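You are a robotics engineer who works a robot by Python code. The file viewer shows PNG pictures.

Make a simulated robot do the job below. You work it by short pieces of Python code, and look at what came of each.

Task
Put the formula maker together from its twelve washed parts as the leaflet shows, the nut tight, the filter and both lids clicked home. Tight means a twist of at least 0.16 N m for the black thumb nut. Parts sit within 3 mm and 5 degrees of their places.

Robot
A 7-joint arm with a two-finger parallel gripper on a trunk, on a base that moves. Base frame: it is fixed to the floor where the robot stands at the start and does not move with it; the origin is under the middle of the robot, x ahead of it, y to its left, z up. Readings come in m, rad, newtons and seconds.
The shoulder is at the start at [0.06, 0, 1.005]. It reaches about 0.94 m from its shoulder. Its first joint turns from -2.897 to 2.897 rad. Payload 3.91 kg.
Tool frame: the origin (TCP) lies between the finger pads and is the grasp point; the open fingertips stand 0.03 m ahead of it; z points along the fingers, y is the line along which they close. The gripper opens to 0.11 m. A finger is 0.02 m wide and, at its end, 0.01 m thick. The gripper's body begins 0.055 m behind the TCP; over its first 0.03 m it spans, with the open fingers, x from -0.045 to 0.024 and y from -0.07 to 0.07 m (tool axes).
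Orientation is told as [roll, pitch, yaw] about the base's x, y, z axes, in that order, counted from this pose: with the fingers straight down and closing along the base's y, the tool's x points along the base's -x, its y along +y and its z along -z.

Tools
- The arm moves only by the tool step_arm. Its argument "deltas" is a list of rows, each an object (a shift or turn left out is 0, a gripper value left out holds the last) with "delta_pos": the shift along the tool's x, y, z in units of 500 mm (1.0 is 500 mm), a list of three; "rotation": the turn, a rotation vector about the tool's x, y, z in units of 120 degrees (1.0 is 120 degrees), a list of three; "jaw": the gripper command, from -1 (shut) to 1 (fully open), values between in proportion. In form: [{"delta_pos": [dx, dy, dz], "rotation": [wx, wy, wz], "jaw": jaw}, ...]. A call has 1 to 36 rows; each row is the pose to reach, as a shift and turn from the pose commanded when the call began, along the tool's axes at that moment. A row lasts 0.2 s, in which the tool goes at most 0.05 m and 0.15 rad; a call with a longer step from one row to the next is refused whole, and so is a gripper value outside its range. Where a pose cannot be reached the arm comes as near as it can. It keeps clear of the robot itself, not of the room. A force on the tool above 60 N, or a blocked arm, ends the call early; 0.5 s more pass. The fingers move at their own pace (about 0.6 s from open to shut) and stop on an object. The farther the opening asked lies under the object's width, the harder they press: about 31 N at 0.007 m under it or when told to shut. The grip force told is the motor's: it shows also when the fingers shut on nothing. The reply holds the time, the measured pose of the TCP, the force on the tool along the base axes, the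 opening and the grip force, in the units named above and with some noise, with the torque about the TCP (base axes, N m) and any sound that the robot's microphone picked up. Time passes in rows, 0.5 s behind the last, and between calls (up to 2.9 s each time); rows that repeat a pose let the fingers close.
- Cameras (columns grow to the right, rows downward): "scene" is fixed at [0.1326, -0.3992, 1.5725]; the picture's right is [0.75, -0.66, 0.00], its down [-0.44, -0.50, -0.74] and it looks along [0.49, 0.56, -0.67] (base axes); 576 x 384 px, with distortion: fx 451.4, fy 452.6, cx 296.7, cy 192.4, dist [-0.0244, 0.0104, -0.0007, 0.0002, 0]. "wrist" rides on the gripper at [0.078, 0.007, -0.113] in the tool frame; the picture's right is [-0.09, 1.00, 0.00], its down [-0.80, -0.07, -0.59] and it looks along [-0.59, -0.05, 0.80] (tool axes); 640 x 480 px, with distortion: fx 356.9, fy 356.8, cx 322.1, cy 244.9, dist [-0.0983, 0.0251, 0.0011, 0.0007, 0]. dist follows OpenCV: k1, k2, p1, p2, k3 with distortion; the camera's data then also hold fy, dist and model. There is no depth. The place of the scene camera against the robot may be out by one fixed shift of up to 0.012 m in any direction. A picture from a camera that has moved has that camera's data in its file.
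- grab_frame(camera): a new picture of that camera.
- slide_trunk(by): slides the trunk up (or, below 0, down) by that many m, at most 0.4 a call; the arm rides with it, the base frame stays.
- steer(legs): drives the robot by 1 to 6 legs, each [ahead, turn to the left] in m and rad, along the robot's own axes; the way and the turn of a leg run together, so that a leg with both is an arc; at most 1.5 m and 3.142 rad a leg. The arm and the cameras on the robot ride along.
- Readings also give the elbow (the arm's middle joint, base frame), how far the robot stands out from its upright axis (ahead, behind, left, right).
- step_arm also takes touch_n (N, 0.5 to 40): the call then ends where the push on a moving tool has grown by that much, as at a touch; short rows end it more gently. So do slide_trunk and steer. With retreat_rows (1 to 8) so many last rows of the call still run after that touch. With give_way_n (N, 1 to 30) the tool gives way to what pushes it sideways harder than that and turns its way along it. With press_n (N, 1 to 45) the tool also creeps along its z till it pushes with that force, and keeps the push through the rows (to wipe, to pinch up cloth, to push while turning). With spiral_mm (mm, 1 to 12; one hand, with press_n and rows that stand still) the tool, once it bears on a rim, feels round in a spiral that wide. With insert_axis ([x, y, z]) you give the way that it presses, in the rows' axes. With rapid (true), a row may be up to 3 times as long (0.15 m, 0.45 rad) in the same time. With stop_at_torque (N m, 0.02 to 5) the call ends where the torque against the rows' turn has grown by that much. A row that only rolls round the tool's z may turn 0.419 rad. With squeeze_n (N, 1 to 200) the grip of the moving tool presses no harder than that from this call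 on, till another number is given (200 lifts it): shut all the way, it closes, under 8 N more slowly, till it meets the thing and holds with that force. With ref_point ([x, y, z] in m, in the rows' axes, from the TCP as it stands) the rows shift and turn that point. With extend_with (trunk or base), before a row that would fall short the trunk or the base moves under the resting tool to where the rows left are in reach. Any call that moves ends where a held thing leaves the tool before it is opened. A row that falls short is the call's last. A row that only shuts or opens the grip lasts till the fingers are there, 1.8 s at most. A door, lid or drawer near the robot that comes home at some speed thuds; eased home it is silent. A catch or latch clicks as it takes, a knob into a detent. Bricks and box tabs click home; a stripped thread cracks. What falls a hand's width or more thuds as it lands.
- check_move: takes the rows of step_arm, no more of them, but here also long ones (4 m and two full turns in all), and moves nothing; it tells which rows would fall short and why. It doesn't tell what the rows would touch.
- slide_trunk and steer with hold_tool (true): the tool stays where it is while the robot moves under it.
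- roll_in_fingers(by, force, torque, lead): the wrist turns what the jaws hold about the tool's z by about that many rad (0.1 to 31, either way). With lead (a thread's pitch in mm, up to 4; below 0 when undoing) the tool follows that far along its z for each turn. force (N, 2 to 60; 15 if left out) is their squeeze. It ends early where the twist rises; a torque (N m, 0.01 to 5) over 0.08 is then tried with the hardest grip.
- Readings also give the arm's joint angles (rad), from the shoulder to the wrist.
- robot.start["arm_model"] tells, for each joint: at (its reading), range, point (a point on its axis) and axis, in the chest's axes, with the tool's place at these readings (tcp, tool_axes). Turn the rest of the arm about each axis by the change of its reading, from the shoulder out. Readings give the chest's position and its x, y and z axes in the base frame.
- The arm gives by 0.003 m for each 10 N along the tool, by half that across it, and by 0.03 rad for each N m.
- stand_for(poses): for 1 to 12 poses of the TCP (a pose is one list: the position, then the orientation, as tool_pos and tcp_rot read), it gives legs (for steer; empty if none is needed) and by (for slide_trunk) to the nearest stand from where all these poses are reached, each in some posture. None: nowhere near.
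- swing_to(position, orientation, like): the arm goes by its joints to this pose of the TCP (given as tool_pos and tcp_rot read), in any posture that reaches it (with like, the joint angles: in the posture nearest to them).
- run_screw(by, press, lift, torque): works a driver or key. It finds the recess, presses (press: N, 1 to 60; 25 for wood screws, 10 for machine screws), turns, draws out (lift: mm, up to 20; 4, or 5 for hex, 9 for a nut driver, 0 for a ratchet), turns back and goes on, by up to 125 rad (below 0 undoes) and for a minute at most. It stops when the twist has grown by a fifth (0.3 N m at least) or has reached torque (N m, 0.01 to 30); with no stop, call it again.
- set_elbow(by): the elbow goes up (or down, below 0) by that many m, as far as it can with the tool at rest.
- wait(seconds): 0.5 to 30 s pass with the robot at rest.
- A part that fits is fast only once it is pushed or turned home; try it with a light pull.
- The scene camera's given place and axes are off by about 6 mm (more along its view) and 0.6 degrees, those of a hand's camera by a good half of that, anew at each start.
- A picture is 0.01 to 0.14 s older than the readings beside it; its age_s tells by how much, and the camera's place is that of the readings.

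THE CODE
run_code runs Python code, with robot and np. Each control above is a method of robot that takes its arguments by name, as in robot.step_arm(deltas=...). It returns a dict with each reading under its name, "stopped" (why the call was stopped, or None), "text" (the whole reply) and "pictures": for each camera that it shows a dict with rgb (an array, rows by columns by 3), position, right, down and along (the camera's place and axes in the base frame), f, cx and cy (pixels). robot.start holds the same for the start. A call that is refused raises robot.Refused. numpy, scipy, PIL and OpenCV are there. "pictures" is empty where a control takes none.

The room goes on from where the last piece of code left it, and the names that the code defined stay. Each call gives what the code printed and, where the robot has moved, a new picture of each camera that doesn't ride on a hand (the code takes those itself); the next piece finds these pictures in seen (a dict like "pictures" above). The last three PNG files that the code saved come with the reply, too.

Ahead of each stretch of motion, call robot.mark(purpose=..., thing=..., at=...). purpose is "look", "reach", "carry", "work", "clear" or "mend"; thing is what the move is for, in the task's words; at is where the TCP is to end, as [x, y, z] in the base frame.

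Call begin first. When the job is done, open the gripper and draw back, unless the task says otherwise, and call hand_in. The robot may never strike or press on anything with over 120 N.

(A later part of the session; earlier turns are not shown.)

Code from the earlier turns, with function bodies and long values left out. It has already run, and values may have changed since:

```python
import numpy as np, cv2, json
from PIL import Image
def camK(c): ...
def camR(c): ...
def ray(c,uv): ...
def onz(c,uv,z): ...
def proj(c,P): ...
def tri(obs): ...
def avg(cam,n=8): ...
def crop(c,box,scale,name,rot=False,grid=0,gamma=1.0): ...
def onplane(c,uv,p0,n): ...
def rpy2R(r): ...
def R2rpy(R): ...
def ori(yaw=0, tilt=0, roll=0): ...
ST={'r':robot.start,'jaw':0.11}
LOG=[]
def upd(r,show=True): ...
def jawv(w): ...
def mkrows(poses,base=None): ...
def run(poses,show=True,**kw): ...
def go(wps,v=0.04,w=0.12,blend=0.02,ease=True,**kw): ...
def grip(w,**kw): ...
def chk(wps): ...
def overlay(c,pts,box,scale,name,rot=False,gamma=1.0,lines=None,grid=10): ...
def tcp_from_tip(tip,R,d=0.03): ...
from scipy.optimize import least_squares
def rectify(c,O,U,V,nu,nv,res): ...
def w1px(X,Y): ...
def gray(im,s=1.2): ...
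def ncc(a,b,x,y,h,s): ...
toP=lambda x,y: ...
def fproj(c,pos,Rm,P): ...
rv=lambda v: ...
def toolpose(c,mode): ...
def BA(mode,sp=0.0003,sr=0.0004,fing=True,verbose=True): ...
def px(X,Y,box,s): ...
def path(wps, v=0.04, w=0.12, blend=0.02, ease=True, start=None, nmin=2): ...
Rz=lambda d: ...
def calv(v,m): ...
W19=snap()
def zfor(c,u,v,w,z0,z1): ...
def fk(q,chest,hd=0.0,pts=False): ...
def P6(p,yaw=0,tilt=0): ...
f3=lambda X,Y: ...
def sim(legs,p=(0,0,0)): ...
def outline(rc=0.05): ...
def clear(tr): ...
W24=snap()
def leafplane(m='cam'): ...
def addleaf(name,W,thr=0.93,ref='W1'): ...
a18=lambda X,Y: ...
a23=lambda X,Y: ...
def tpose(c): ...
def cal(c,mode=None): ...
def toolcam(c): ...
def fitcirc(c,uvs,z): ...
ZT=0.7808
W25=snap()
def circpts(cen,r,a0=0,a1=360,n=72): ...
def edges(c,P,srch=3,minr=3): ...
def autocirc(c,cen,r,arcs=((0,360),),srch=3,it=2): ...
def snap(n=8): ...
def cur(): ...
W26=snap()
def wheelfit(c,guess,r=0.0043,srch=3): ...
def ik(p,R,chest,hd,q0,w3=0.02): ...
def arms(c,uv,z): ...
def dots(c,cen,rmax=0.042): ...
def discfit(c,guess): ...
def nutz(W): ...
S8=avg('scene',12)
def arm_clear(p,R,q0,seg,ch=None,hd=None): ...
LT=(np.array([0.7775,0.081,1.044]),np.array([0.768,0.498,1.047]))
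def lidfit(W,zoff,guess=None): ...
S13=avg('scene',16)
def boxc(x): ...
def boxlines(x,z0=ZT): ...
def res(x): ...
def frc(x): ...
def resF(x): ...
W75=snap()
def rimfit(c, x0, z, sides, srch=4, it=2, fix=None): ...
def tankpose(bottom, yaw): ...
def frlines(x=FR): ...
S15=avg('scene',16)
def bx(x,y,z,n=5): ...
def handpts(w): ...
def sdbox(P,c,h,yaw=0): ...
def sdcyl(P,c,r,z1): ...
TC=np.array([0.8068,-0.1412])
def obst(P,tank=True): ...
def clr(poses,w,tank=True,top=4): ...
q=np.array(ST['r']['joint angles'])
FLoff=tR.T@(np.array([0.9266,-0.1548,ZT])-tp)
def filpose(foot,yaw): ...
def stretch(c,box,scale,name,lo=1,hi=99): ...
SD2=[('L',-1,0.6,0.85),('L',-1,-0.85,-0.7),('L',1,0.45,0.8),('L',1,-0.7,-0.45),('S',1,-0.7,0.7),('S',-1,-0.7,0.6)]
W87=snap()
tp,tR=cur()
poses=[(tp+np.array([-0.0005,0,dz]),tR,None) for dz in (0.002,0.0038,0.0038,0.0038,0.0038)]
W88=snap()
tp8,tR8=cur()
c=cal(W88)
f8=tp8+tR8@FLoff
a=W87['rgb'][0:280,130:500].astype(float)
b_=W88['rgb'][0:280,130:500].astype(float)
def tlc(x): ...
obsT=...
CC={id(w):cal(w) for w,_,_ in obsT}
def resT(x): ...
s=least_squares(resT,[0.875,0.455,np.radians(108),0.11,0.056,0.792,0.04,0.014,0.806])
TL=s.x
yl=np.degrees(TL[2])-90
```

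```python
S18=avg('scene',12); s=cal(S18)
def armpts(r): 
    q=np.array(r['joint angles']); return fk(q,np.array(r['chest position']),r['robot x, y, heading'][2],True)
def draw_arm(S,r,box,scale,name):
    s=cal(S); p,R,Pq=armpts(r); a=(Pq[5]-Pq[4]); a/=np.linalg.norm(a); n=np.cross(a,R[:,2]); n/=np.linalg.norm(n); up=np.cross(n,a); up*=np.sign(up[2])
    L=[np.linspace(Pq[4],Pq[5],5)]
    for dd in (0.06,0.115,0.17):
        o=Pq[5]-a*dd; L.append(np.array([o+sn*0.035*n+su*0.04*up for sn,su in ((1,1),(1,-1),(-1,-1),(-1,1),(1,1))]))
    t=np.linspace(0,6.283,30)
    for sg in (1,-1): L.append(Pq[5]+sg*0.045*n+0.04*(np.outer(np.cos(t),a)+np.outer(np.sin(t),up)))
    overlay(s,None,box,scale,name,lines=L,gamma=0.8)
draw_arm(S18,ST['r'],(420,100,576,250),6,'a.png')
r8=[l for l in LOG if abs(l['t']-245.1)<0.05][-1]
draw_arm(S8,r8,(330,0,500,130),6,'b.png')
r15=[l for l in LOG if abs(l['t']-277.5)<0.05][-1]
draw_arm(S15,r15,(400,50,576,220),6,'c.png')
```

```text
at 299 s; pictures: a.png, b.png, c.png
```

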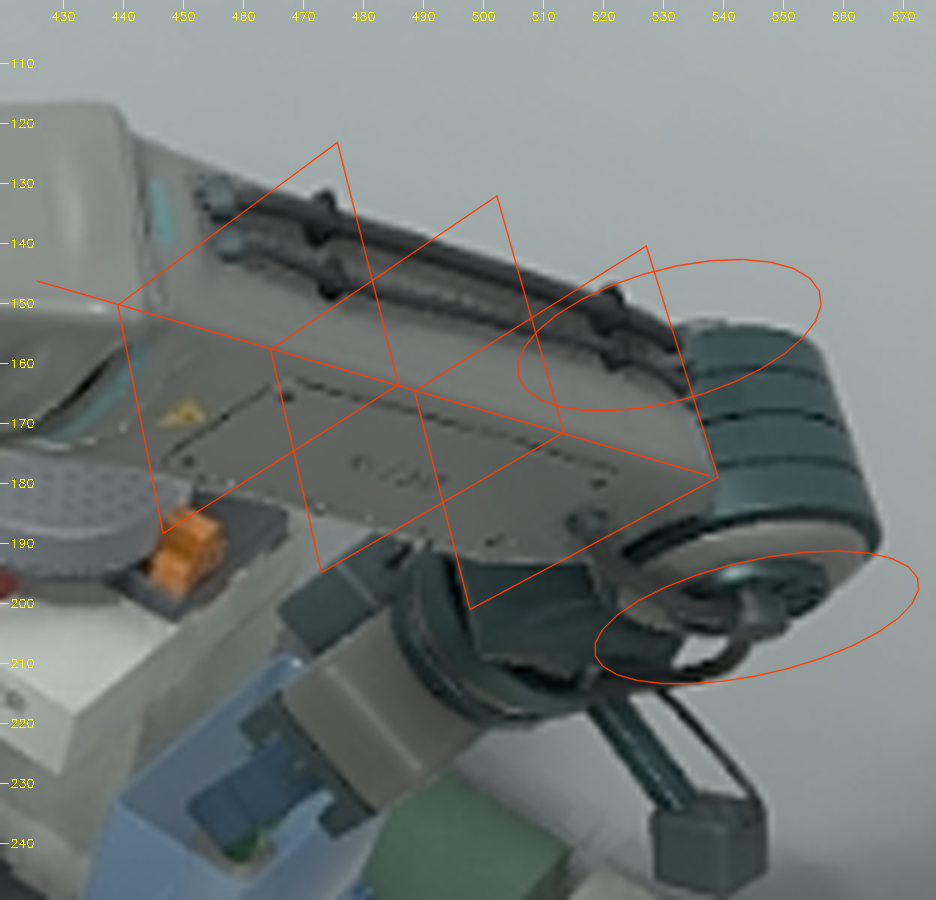

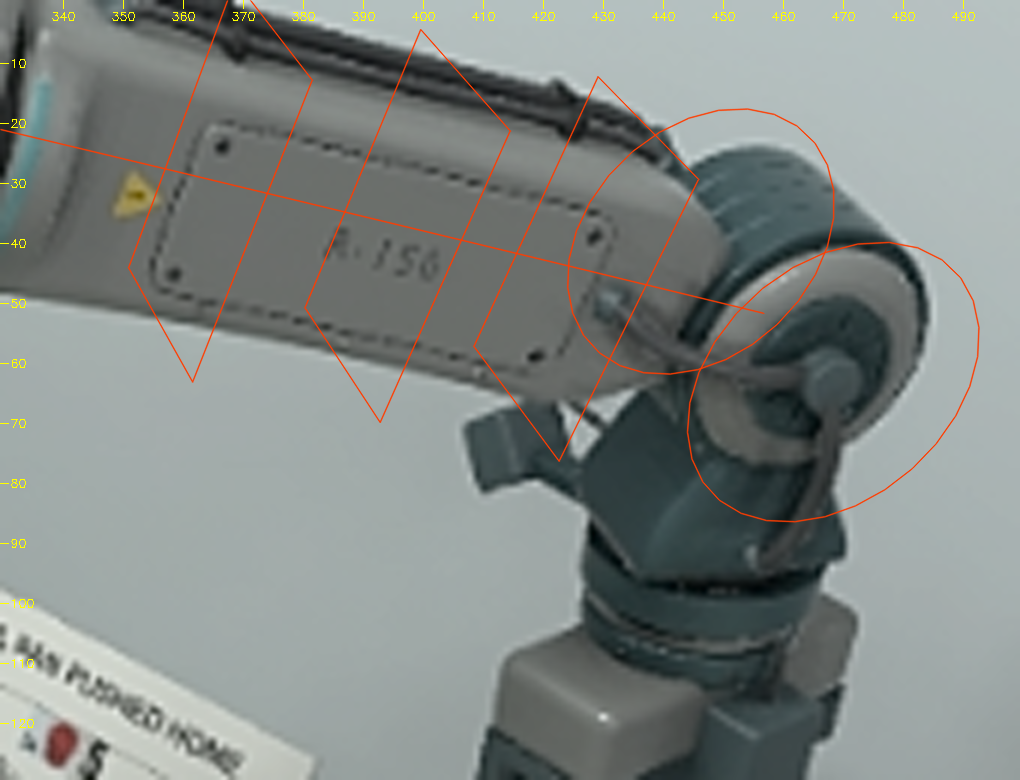

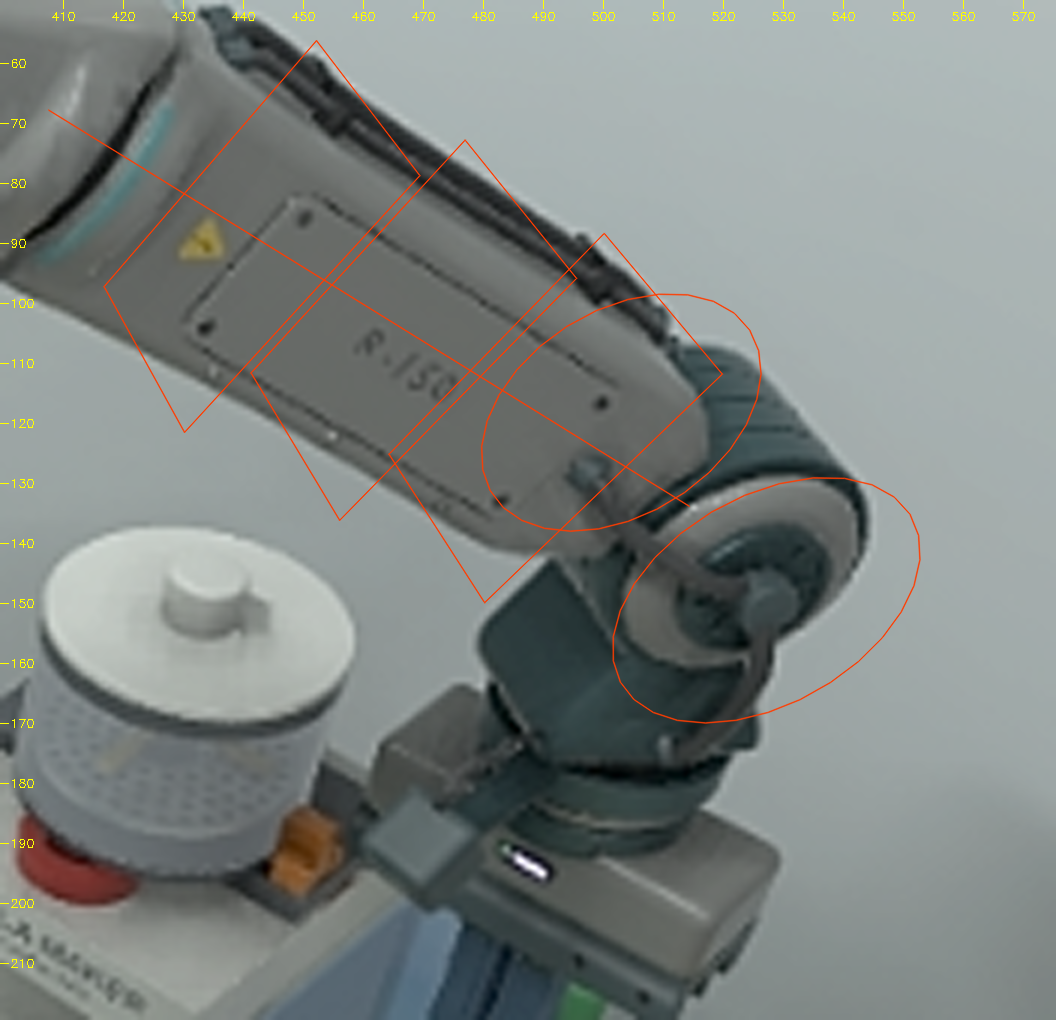

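```python
crop(W75,(0,0,400,330),3,'a.png',grid=20,gamma=0.65)
crop(W25,(120,140,440,320),3,'b.png',grid=20,gamma=0.6)
crop(S13,(310,110,410,260),6,'c.png',grid=10,gamma=0.8)
```

```text
at 299 s; pictures: a.png, b.png, c.png
```

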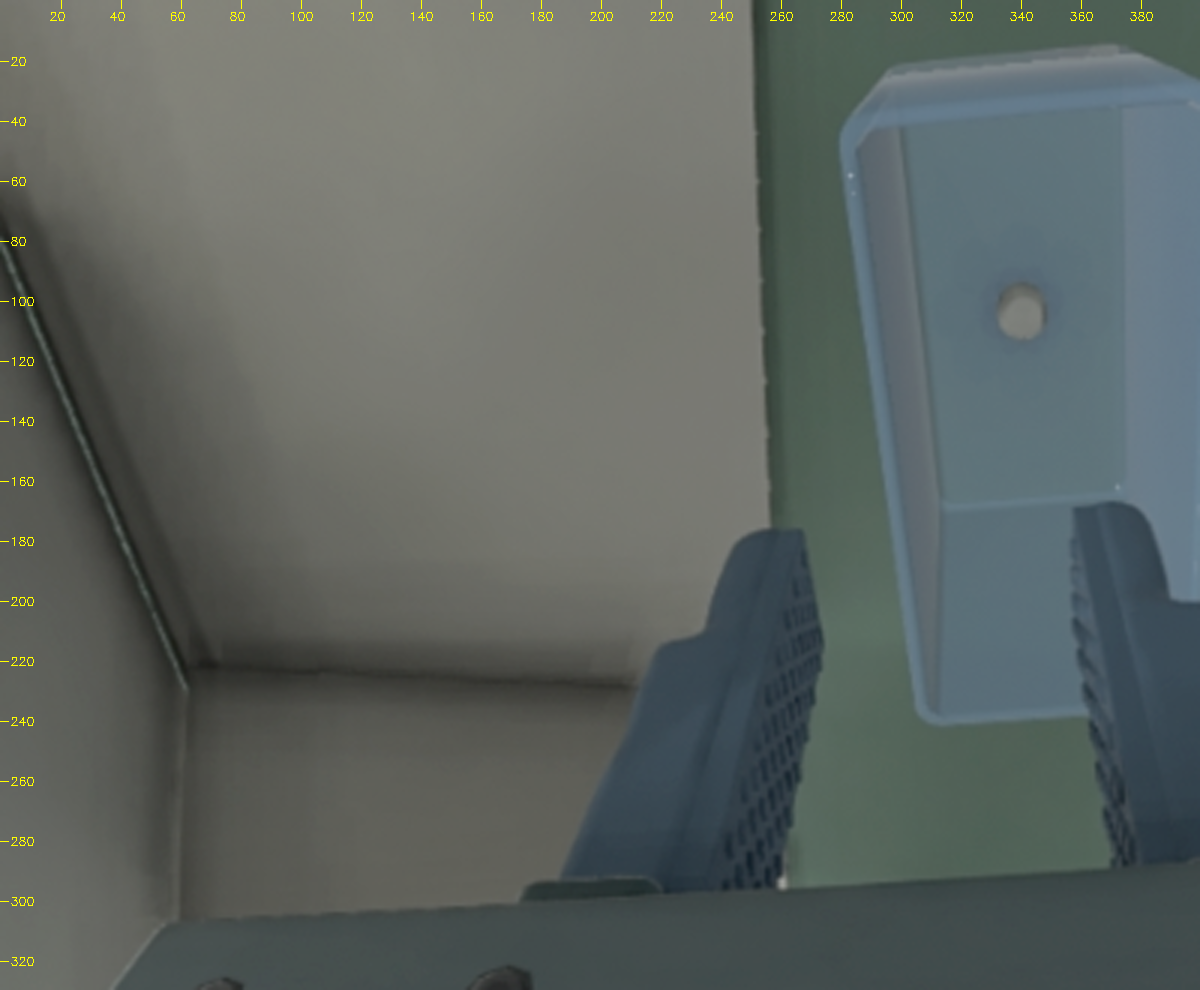

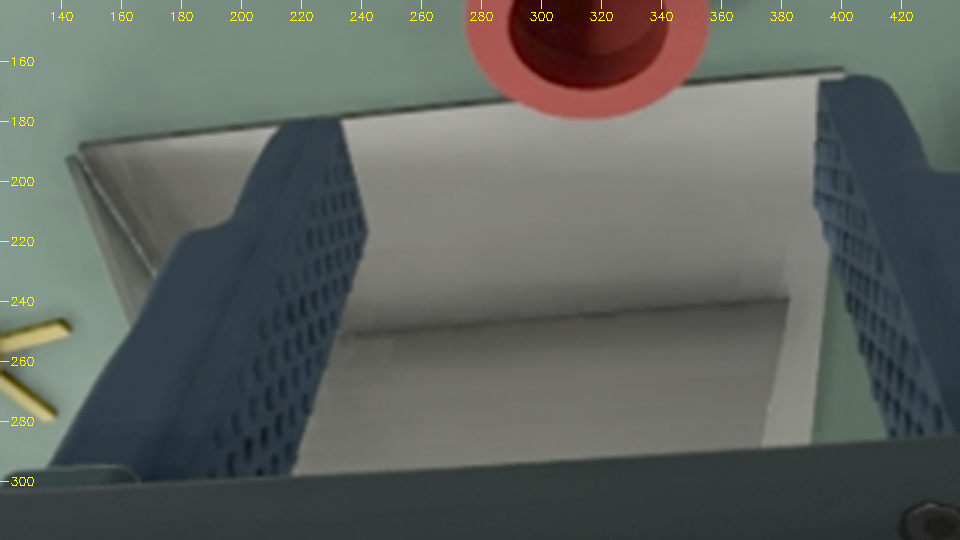

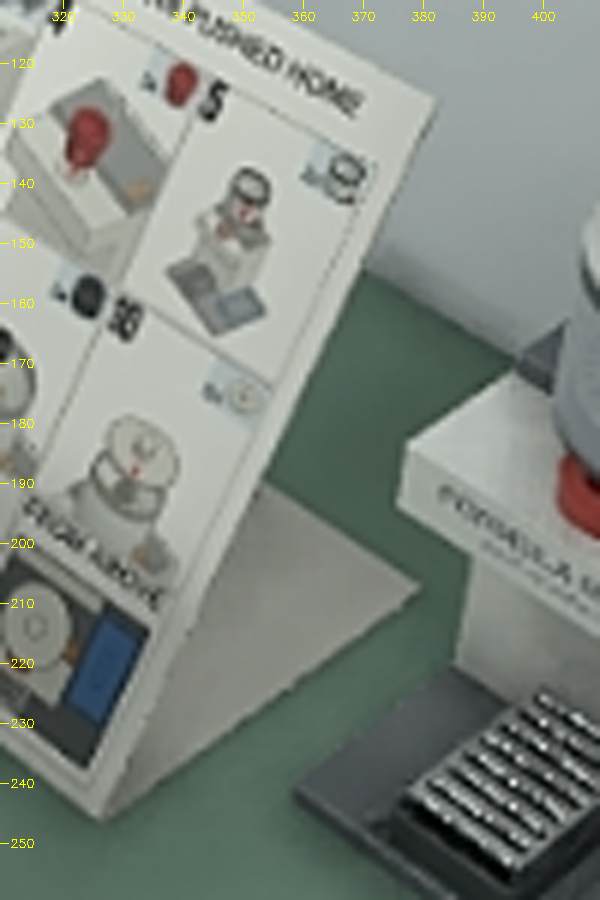

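```python
c25=cal(W25); g0=onz(c25,(382.5,238.7),ZT+0.002); g1=onplane(c25,(373.5,288),g0,np.array([0.023,1,0])); print(g0,g1,(g1[0]-g0[0])/(g1[2]-g0[2]))
sl=(g1[0]-g0[0])/(g1[2]-g0[2])
GUS=np.array([[g0[0]+sl*(z-g0[2]),g0[1],z] for z in np.linspace(0.783,0.99,40)]); GUS=GUS[GUS[:,0]>0.62+ (GUS[:,2]-0.781)*0.57]; print(GUS[-1])
LEAF=np.vstack([np.linspace(LT[0]+t*np.array([-0.157,0,-0.263]),LT[1]+t*np.array([-0.157,0,-0.263]),60) for t in np.linspace(0,0.7,20)])
from scipy.spatial import cKDTree
KD=cKDTree(np.vstack([LEAF,GUS]))
_obst0=globals().get('_obst0',obst)
def obst(P,tank=True):
    o=_obst0(P,tank); o['leaf']=KD.query(P)[0]; o['knob']=sdcyl(P,TC,0.011,0.8885)+(0 if tank else 1); return o
_hp0=globals().get('_hp0',handpts)
def handpts(w):
    H=_hp0(w); a=np.linspace(0,2*np.pi,16,endpoint=False); cyl=lambda r,z0,z1:np.vstack([np.c_[r*np.cos(a),r*np.sin(a),np.full(16,z)] for z in np.linspace(z0,z1,3)])
    H['wrist']=np.vstack([cyl(.036,-.135,-.105),cyl(.048,-.19,-.14),cyl(.052,-.24,-.175)]); return H
RG=ori(yl,3); pG=np.r_[TL[:2],TL[5]+0.0008]-RG[:,2]*0.029+np.array([0,0,0.001]); print(pG, clr([(pG,RG)],0.06))
p,R=cur(); p=p+np.array([0,0.0005,-0.003])
wps=[(p-R[:,2]*0.03,R,None,0.015),(np.array([0.812,-0.158,1.11]),ori(85,10),0.062),(np.array([0.835,0.0,1.115]),ori(78,5),None),(np.array([0.884,0.44,1.10]),ori(62,3),None),(np.array([0.889,0.447,0.935]),ori(50,3),None),(np.r_[pG[:2],0.865],RG,None,0.02)]
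ST_j=ST['jaw']; ST['jaw']=0.032
P_=path(wps,v=0.04,w=0.13,blend=0.03,start=None)
ST['jaw']=ST_j
for ps in P_: print(ps[0].round(3),ps[2],clr([ps],0.032,top=2),arm_clear(ps[0],ps[1],q,LT)[2])
chk([(w_[0],w_[1]) for w_ in wps]+[(pG,RG)])
```

```text
[0.8024 0.4163 0.7828] [0.7888 0.4166 0.8328] -0.27386852554683666
[0.7457 0.4163 0.99  ]
[0.8855 0.4469 0.8221] [(('cam', 'leaf'), np.float64(9.3)), (('block', 'wall'), np.float64(28.8)), (('wrist', 'wall'), np.float64(33.6)), (('rail', 'wall'), np.float64(37.6))]
[ 0.807 -0.15   0.903] 0.032 [(('finger', 'knob'), np.float64(4.3)), (('finger', 'tank'), np.float64(6.4))] 0.264
[ 0.807 -0.155  0.913] 0.032 [(('finger', 'knob'), np.float64(4.5)), (('finger', 'tank'), np.float64(6.2))] 0.269
[ 0.807 -0.159  0.934] 0.062 [(('finger', 'tank'), np.float64(9.0)), (('finger', 'knob'), np.float64(27.0))] 0.279
[ 0.808 -0.16   0.97 ] 0.062 [(('finger', 'body'), np.float64(33.6)), (('finger', 'lug'), np.float64(37.7))] 0.294
[ 0.809 -0.159  1.01 ] 0.062 [(('finger', 'lug'), np.float64(38.2)), (('finger', 'deck'), np.float64(47.9))] 0.311
[ 0.81  -0.159  1.05 ] 0.062 [(('finger', 'tub'), np.float64(56.8)), (('finger', 'lug'), np.float64(59.6))] 0.329
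[ 0.812 -0.157  1.088] 0.062 [(('finger', 'tub'), np.float64(62.9)), (('finger', 'lug'), np.float64(91.5))] 0.347
[ 0.815 -0.138  1.109] 0.062 [(('finger', 'tub'), np.float64(61.1)), (('rail', 'wall'), np.float64(101.7))] 0.352
[ 0.82  -0.1    1.112] 0.062 [(('finger', 'tub'), np.float64(50.7)), (('rail', 'wall'), np.float64(94.8))] 0.339
[ 0.826 -0.061  1.113] 0.062 [(('finger', 'tub'), np.float64(37.7)), (('rail', 'wall'), np.float64(87.7))] 0.322
[ 0.832 -0.021  1.114] 0.062 [(('finger', 'tub'), np.float64(37.4)), (('rail', 'wall'), np.float64(80.7))] 0.305
[0.837 0.018 1.114] 0.062 [(('finger', 'tub'), np.float64(51.5)), (('finger', 'leaf'), np.float64(63.9))] 0.291
[0.841 0.057 1.113] 0.062 [(('finger', 'leaf'), np.float64(48.5)), (('finger', 'tub'), np.float64(64.6))] 0.283
[0.846 0.097 1.112] 0.062 [(('finger', 'leaf'), np.float64(46.6)), (('rail', 'wall'), np.float64(63.4))] 0.279
[0.85  0.136 1.11 ] 0.062 [(('finger', 'leaf'), np.float64(48.7)), (('rail', 'wall'), np.float64(58.0))] 0.279
[0.855 0.176 1.109] 0.062 [(('finger', 'leaf'), np.float64(51.3)), (('rail', 'wall'), np.float64(52.6))] 0.279
[0.859 0.215 1.108] 0.062 [(('rail', 'wall'), np.float64(47.2)), (('finger', 'leaf'), np.float64(54.5))] 0.279
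[0.863 0.254 1.106] 0.062 [(('rail', 'wall'), np.float64(41.9)), (('wrist', 'wall'), np.float64(55.6))] 0.279
[0.868 0.294 1.105] 0.062 [(('rail', 'wall'), np.float64(36.6)), (('wrist', 'wall'), np.float64(50.4))] 0.279
[0.872 0.333 1.104] 0.062 [(('rail', 'wall'), np.float64(31.4)), (('wrist', 'wall'), np.float64(45.2))] 0.279
[0.876 0.373 1.102] 0.062 [(('rail', 'wall'), np.float64(26.2)), (('wrist', 'wall'), np.float64(40.0))] 0.28
[0.881 0.412 1.101] 0.062 [(('rail', 'wall'), np.float64(21.0)), (('wrist', 'wall'), np.float64(34.8))] 0.28
[0.884 0.437 1.085] 0.062 [(('rail', 'wall'), np.float64(17.5)), (('wrist', 'wall'), np.float64(31.3))] 0.266
[0.886 0.442 1.049] 0.062 [(('rail', 'wall'), np.float64(16.4)), (('wrist', 'wall'), np.float64(30.5))] 0.234
[0.887 0.444 1.009] 0.062 [(('rail', 'wall'), np.float64(15.9)), (('wrist', 'wall'), np.float64(29.8))] 0.2
[0.888 0.446 0.97 ] 0.062 [(('rail', 'wall'), np.float64(15.5)), (('wrist', 'wall'), np.float64(28.5))] 0.168
[0.889 0.447 0.936] 0.062 [(('rail', 'wall'), np.float64(16.1)), (('cam', 'leaf'), np.float64(25.2))] 0.142
[0.888 0.447 0.916] 0.062 [(('cam', 'leaf'), np.float64(17.4)), (('rail', 'wall'), np.float64(19.9))] 0.125
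[0.887 0.447 0.899] 0.062 [(('cam', 'leaf'), np.float64(11.5)), (('rail', 'wall'), np.float64(25.0))] 0.112
[0.886 0.447 0.882] 0.062 [(('cam', 'leaf'), np.float64(15.2)), (('block', 'wall'), np.float64(27.6))] 0.099
[0.886 0.447 0.869] 0.062 [(('cam', 'leaf'), np.float64(19.1)), (('block', 'wall'), np.float64(28.4))] 0.09
[0.885 0.447 0.865] 0.062 [(('cam', 'leaf'), np.float64(19.6)), (('block', 'wall'), np.float64(28.8))] 0.087
every row is in reach
at 299 s; pictures: scene
```

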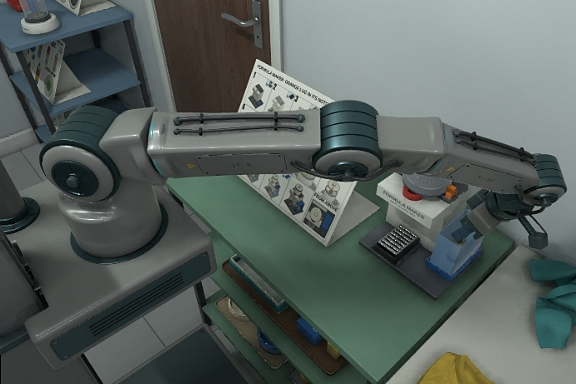

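```python
RG=ori(yl,0); pG=np.r_[TL[:2],TL[5]+0.0305]; print(clr([(pG,RG)],0.06))
p0,R=cur(); p=p0+np.array([0.0002,0.001,-0.0032])
robot.mark(purpose='clear',thing='filter',at=[float(a) for a in p-R[:,2]*0.03])
r=run([(p0+(p-p0)*0.6,R,None),(p,R,None),(p,R,None),(p,R,0.032),(p,R,0.032)])
W89=snap(); p,R=cur(); print(p,p+R@FLoff)
wps=[(p-R[:,2]*0.03,R,None,0.015),(np.array([0.812,-0.158,1.11]),ori(85,10),0.062),(np.array([0.835,0.0,1.115]),ori(78,4),None),(np.array([0.880,0.44,1.10]),ori(62,0),None),(np.array([0.886,0.447,0.915]),ori(48,0),None),(np.r_[pG[:2],0.865],RG,None,0.02)]
P_=path(wps,v=0.04,w=0.12,blend=0.03)
print(clr(P_,0.032,top=5),clr(P_[4:],0.032,top=4))
crop(W89,(130,0,500,280),3,'b.png',gamma=0.8,grid=20)
```

```text
[(('cam', 'leaf'), np.float64(16.8)), (('wrist', 'wall'), np.float64(23.4)), (('block', 'wall'), np.float64(24.6)), (('rail', 'wall'), np.float64(33.4))]
t 300.3 pos [0.808, -0.1455, 0.8959] rpy [ -0.6 -24.3  88.8] F [0.1, 0.1, -0.2] T [-0.01, 0.03, 0.02] open 0.0323 grip 0.0 stop: None
    mean force: [0.15, -0.1, -0.07]
    joint angles: [0.792, 1.391, 0.41, 0.653, -0.063, 1.375, -2.199]
    joints allow a turn about the tool's z of: [5.411, -0.873]
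cam-read offset mm [-0.4049 -0.8169  1.9531]
[ 0.8078 -0.1459  0.8969] [ 0.8082 -0.1397  0.7978]
[(('finger', 'knob'), np.float64(3.6)), (('finger', 'tank'), np.float64(7.7)), (('rail', 'wall'), np.float64(17.3)), (('cam', 'leaf'), np.float64(17.7)), (('finger', 'body'), np.float64(21.0))] [(('rail', 'wall'), np.float64(17.3)), (('cam', 'leaf'), np.float64(17.7)), (('wrist', 'wall'), np.float64(23.4)), (('block', 'wall'), np.float64(24.5))]
at 300 s; pictures: scene, b.png
```

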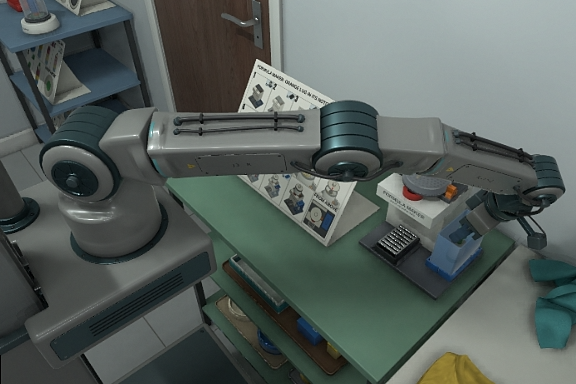

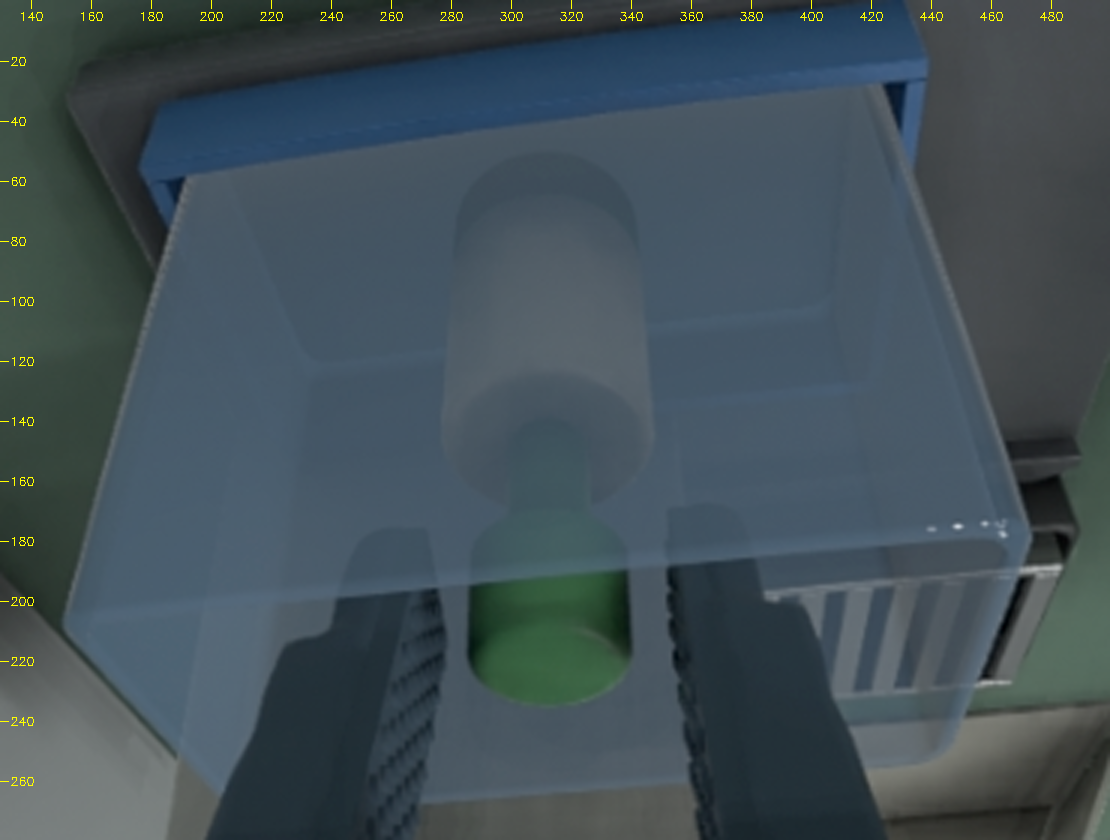

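```python
robot.mark(purpose='reach',thing='tank lid',at=[float(a) for a in pG])
r=run(P_)
W90=snap(); tp,tR=cur(); c=cal(W90); print(tp,np.degrees(R2rpy(tR)))
def tllines(x):
    B=tlc(x); S=[(-1,-1),(-1,1),(1,1),(1,-1),(-1,-1)]
    return [np.vstack([np.linspace(B(*S[k],i),B(*S[k+1],i),8) for k in range(4)]) for i in (0,2)]
overlay(c,None,(160,0,480,280),4,'b.png',lines=tllines(TL),gamma=0.8,grid=20)
Pq=armpts(r)[2]; A=np.linspace(Pq[4],Pq[5],40); print('forearm axis to leaflet',KD.query(A)[0].min(),Pq[3:6].round(3), arm_clear(tp,tR,np.array(r['joint angles']),LT)[2],arm_clear(pG,RG,np.array(r['joint angles']),LT)[2])
```

```text
t 307.4 pos [0.8926, 0.4477, 0.8631] rpy [ 0.   0.5 20. ] F [0.2, -0.6, -0.2] T [-0.01, 0.01, 0.01] open 0.0624 grip 0.1 stop: None
    joint angles: [-0.33, 1.272, 0.059, 0.906, -0.068, 0.972, 0.026]
    joints allow a turn about the tool's z of: [3.316, -3.316]
cam-read offset mm [-1.4104 -0.8576  1.7239]
[0.8919 0.4473 0.864 ] [-0.0151  0.4413 19.3968]
forearm axis to leaflet 0.09280537157091841 [[0.605 0.337 1.238]
 [0.712 0.376 1.205]
 [0.894 0.448 1.07 ]] 0.092 0.06
at 307 s; pictures: scene, b.png
```

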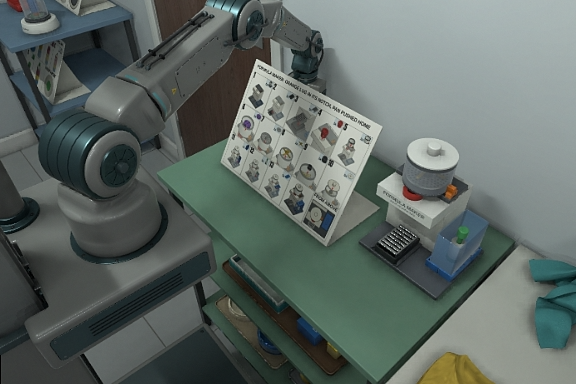

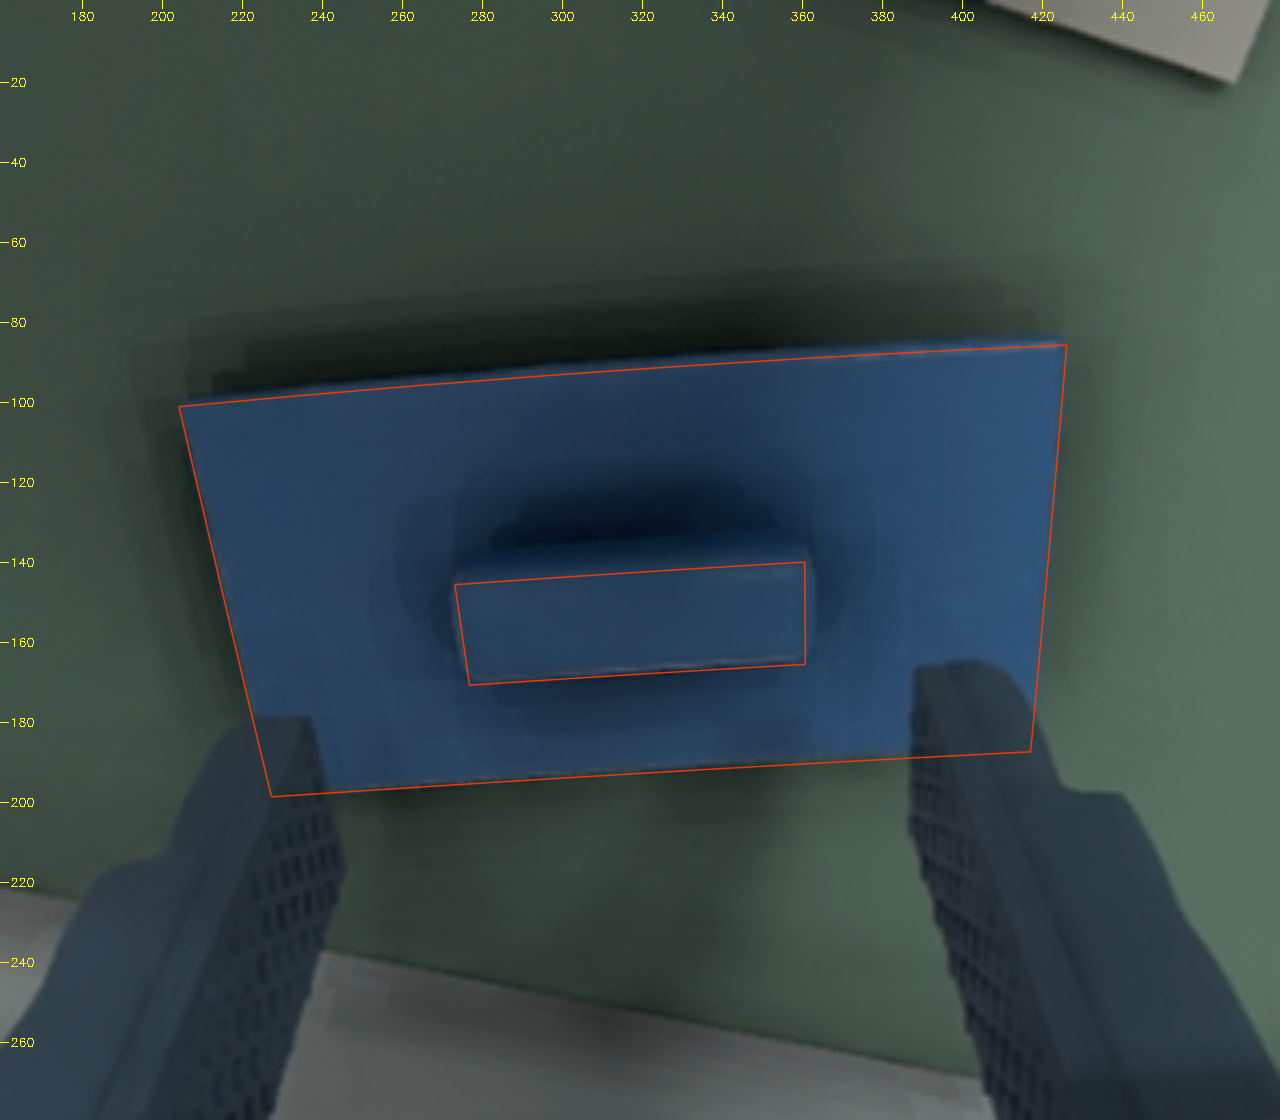

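```python
x,sd,n=rimfit(c,TL,0.7914,[('L',-1,-0.8,0.8),('L',1,-0.7,0.5),('S',1,-0.8,0.3),('S',-1,-0.8,0.3)],srch=2); print(x,np.degrees(x[2]),sd,n)
pG=np.array([0.8868,0.4474,0.8222])
r=go([(pG+np.array([0,0,0.018]),RG,None),(pG,RG,None)],v=0.005,blend=0.004,touch_n=3)
W91=snap(); tp,tR=cur(); c=cal(W91); print(tp,np.degrees(R2rpy(tR)))
overlay(c,None,(160,60,480,300),4,'b.png',lines=tllines(TL),gamma=0.8,grid=20)
print('bar in tool',tR.T@(np.r_[TL[:2],TL[5]]-tp))
```

```text
[0.8862 0.4473 1.9159 0.1094 0.0561] 109.77501156929578 0.11925614886111643 [25, 25, 25, 25]
t 309.9 pos [0.8874, 0.4466, 0.823] rpy [-0.1 -0.1 20.3] F [-0.4, 0.9, 0.4] T [-0.05, -0.01, 0.0] open 0.0624 grip 0.1 stop: None
    joint angles: [-0.332, 1.335, 0.058, 0.899, -0.07, 0.906, 0.023]
    joints allow a turn about the tool's z of: [3.316, -3.316]
cam-read offset mm [-0.1661 -1.2232  0.9874]
[0.8873 0.446  0.8235] [-0.075  -0.0858 19.67  ]
bar in tool [-0.      0.0015  0.0321]
at 310 s; pictures: scene, b.png
```

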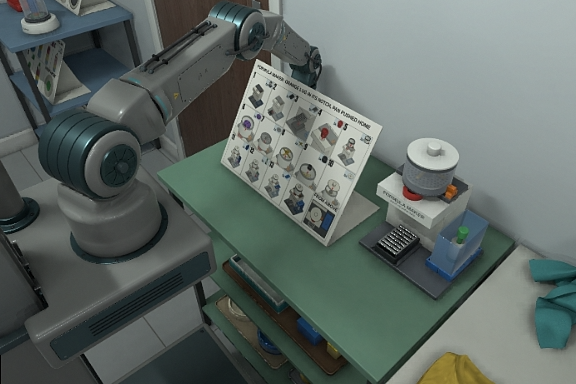

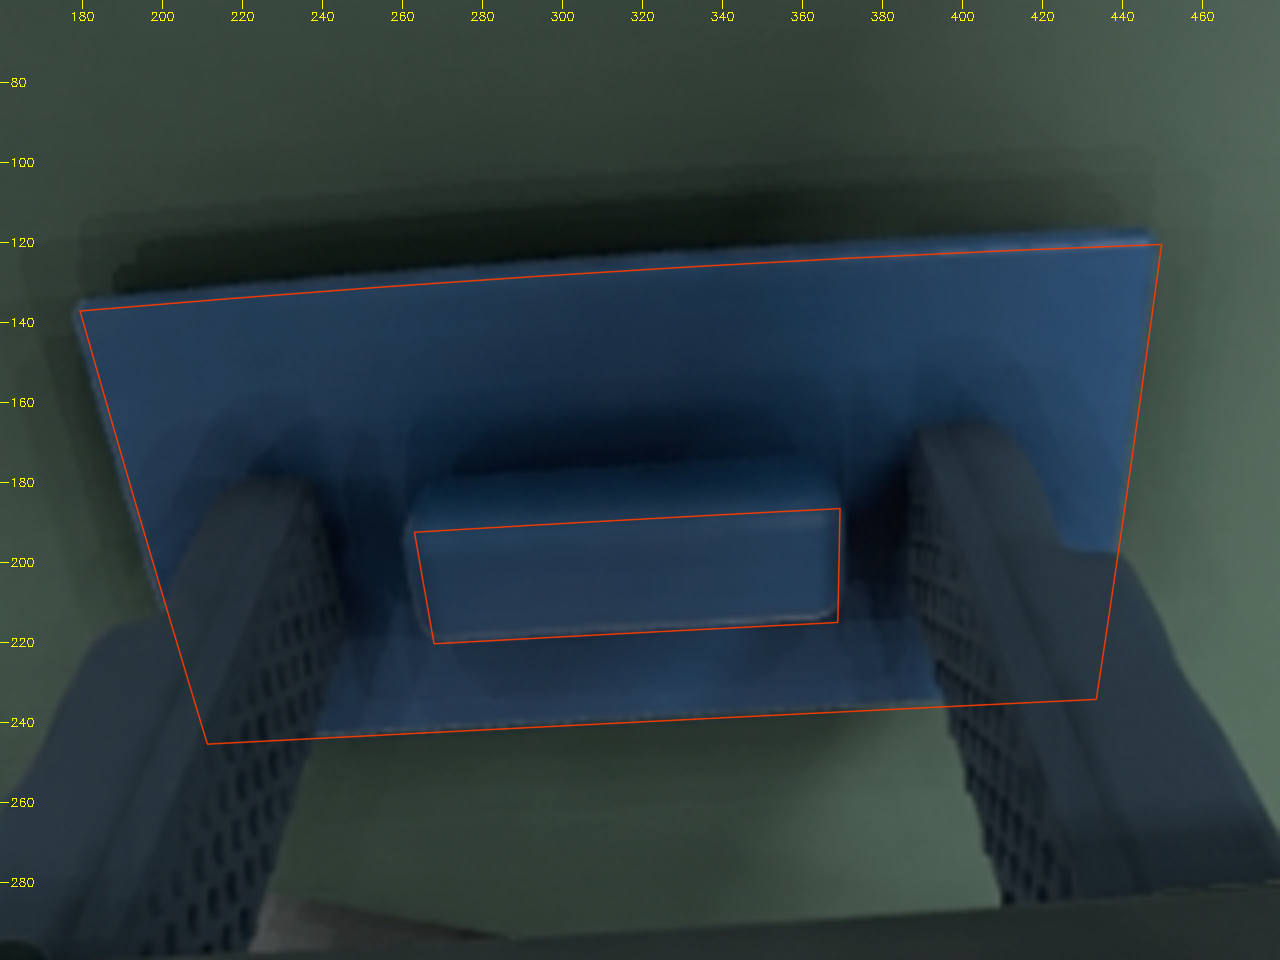

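```python
r=grip(0.0,squeeze_n=30)
W92=snap(); tp,tR=cur(); c=cal(W92); print(tp,np.degrees(R2rpy(tR)))
SDL=[('L',-1,-0.85,0.85),('L',1,-0.35,0.35),('S',1,-0.85,0.4),('S',-1,-0.85,0.4)]
xl,sd,n=rimfit(c,np.r_[0.8866,0.4463,np.radians(109.7),0.1094,0.0561],0.7914,SDL,srch=2); print(xl,np.degrees(xl[2]),sd,n)
TL2=TL.copy(); TL2[:3]=xl[:3]
overlay(c,None,(160,60,480,300),4,'b.png',lines=tllines(TL2),gamma=0.8,grid=20)
for W in (W87,W89):
    x4,sd,n=rimfit(cal(W),np.r_[0.808,-0.1405,np.radians(1.9),0.1095,0.0556],0.8949,SD2,srch=3); print('tank',x4,np.degrees(x4[2]),sd,n)
```

```text
t 311.1 pos [0.8878, 0.4468, 0.8227] rpy [-0.1 -0.1 20.3] F [0.2, 0.1, 1.3] T [0.02, -0.01, -0.01] open 0.0438 grip 30.9 stop: None
    mean force: [-0.13, -0.35, 0.09]
    joint angles: [-0.332, 1.337, 0.058, 0.895, -0.07, 0.908, 0.023]
    joints allow a turn about the tool's z of: [3.316, -3.316]
cam-read offset mm [-0.1774 -1.2438  1.0942]
[0.8877 0.4462 0.8232] [-0.0572 -0.0896 19.6732]
[0.887  0.4457 1.9173 0.1103 0.0568] 109.85119594412505 0.07258572721837288 [23, 25, 25, 25]
tank [ 0.8082 -0.1389  0.113   0.1085  0.0536] 6.4742513511712945 0.4802579393644797 [22, 25, 1, 25, 25, 19]
tank [ 0.808  -0.1411  0.0373  0.1091  0.0555] 2.1360285377382358 0.6835863646336913 [3, 16, 25, 13, 24, 24]
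at 311 s; pictures: scene, b.png
```

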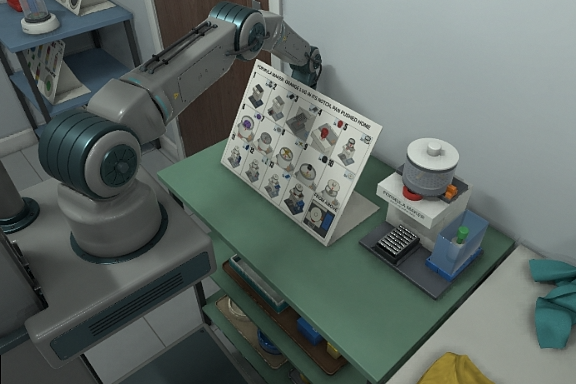

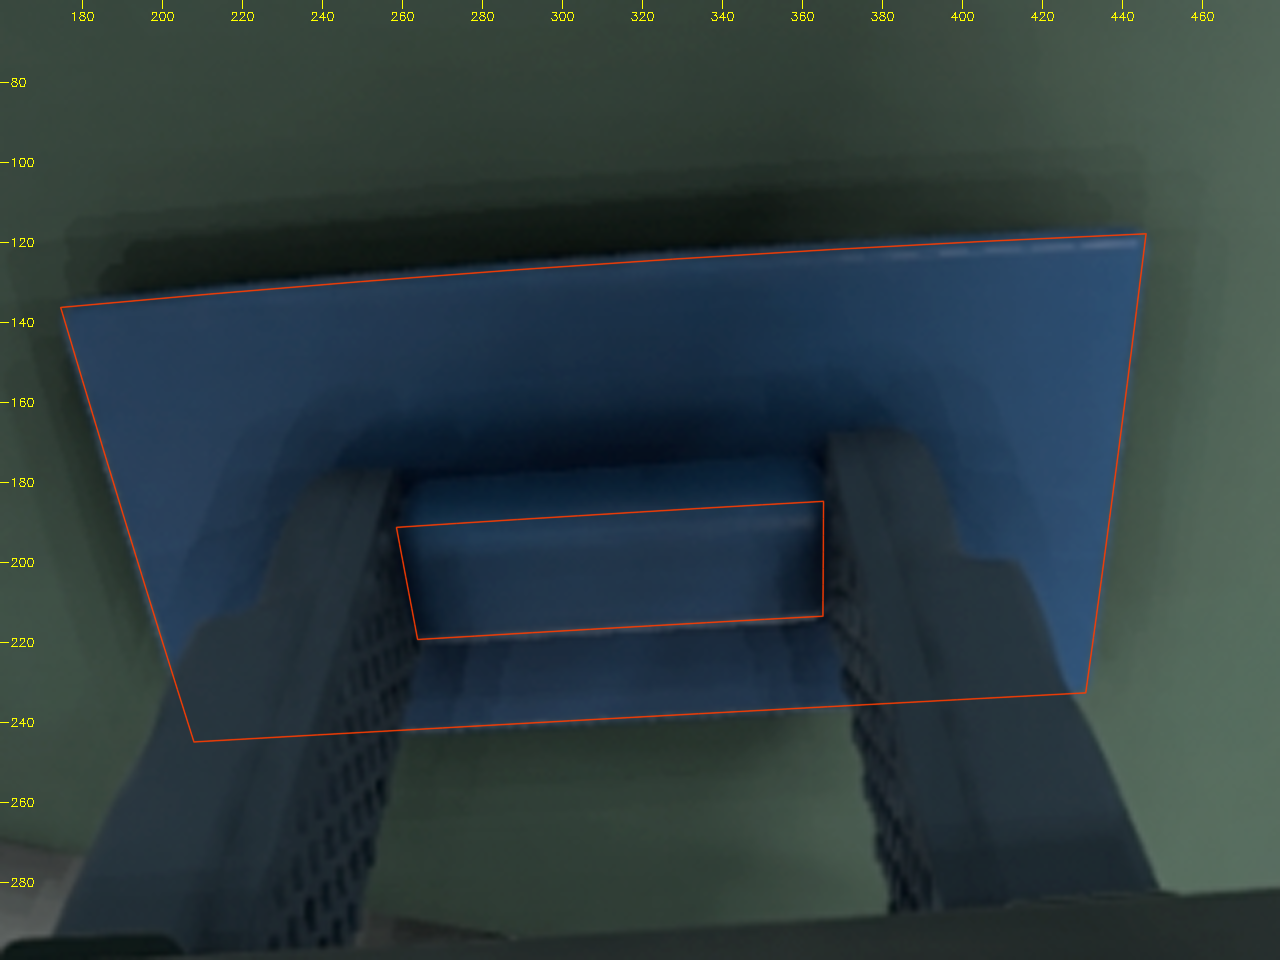

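```python
LDoff=tR.T@(np.array([0.8875,0.4459,0.7914])-tp); LDR=tR.copy(); yawL=109.85; print(LDoff)
def lidpose(top,yaw):  # plate-top centre, yaw of long axis
    R=Rz(yaw-yawL)@LDR; return np.array(top)-R@LDoff,R
TC2=np.array([0.808,-0.1402]); pl,Rl=lidpose([*TC2,0.898],181.6)
wps=[(tp+np.array([0,0,0.035]),tR,None,0.015),(np.array([0.884,0.446,0.92]),ori(48),None),(np.array([0.875,0.436,1.12]),ori(62),None),(np.array([0.83,0.0,1.125]),ori(85),None),(np.array([pl[0],pl[1]-0.010,1.12]),Rl,None),(np.array([pl[0]+0.002,pl[1]-0.006,1.02]),Rl,None,0.03),(np.array([pl[0]+0.002,pl[1]-0.004,0.9625]),Rl,None,0.02)]
P_=path(wps,v=0.04,w=0.12,blend=0.03)
print(clr(P_,0.044,top=4))
LP=bx((-0.028,0.028),(-0.055,0.055),(0.031,0.043),7); best={}
for ps in P_:
    for k,v_ in obst(ps[0]+LP@ps[1].T).items(): best[k]=min(best.get(k,9),v_.min())
print({k:round(v_*1000,1) for k,v_ in best.items()})
assert min(best.values())>0.008
robot.mark(purpose='carry',thing='tank lid',at=[float(a) for a in pl])
r=run(P_)
W93=snap(); tp,tR=cur(); c=cal(W93); lt=tp+tR@LDoff; Rr=tR@LDR.T; ly=yawL+np.degrees(np.arctan2(Rr[1,0],Rr[0,0])); print('lid',lt,ly,Rr[:,2])
TL3=TL.copy(); TL3[:2]=lt[:2]; TL3[2]=np.radians(ly); TL3[5]=lt[2]; TL3[8]=lt[2]+0.013
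overlay(c,None,(160,0,480,280),4,'b.png',lines=tllines(TL3)+boxlines(np.r_[TC2,np.radians(1.6),0.1095,0.0556,0.1],0.7949),gamma=0.8,grid=20)
crop(c,(160,0,480,280),4,'a.png',gamma=0.8,grid=20)
S19=avg('scene',16); crop(S19,(405,150,525,295),7,'c.png',grid=10,gamma=0.75)
```

```text
[ 0.0003 -0.0002  0.0318]
[(('block', 'tub'), np.float64(13.1)), (('cam', 'leaf'), np.float64(15.1)), (('rail', 'wall'), np.float64(19.5)), (('wrist', 'wall'), np.float64(22.9))]
{'body': np.float64(9.9), 'deck': np.float64(13.8), 'lug': np.float64(14.2), 'tub': np.float64(31.8), 'wall': np.float64(19.2), 'leaf': np.float64(37.2), 'tank': np.float64(24.4), 'knob': np.float64(31.0)}
t 318.5 pos [0.8043, -0.1425, 0.9584] rpy [ 0.  -0.1 91.9] F [0.6, 0.5, 1.1] T [-0.04, 0.02, 0.01] open 0.0438 grip 31.1 stop: None
    joint angles: [0.696, 1.049, 0.262, 1.112, -0.265, 1.012, -2.037]
    joints allow a turn about the tool's z of: [5.585, -1.222]
cam-read offset mm [ 0.2466 -0.1938  1.6765]
lid [ 0.8046 -0.1429  0.9274] 181.5087633536208 [0.0013 0.0001 1.    ]
at 318 s; pictures: scene, b.png, a.png, c.png
```

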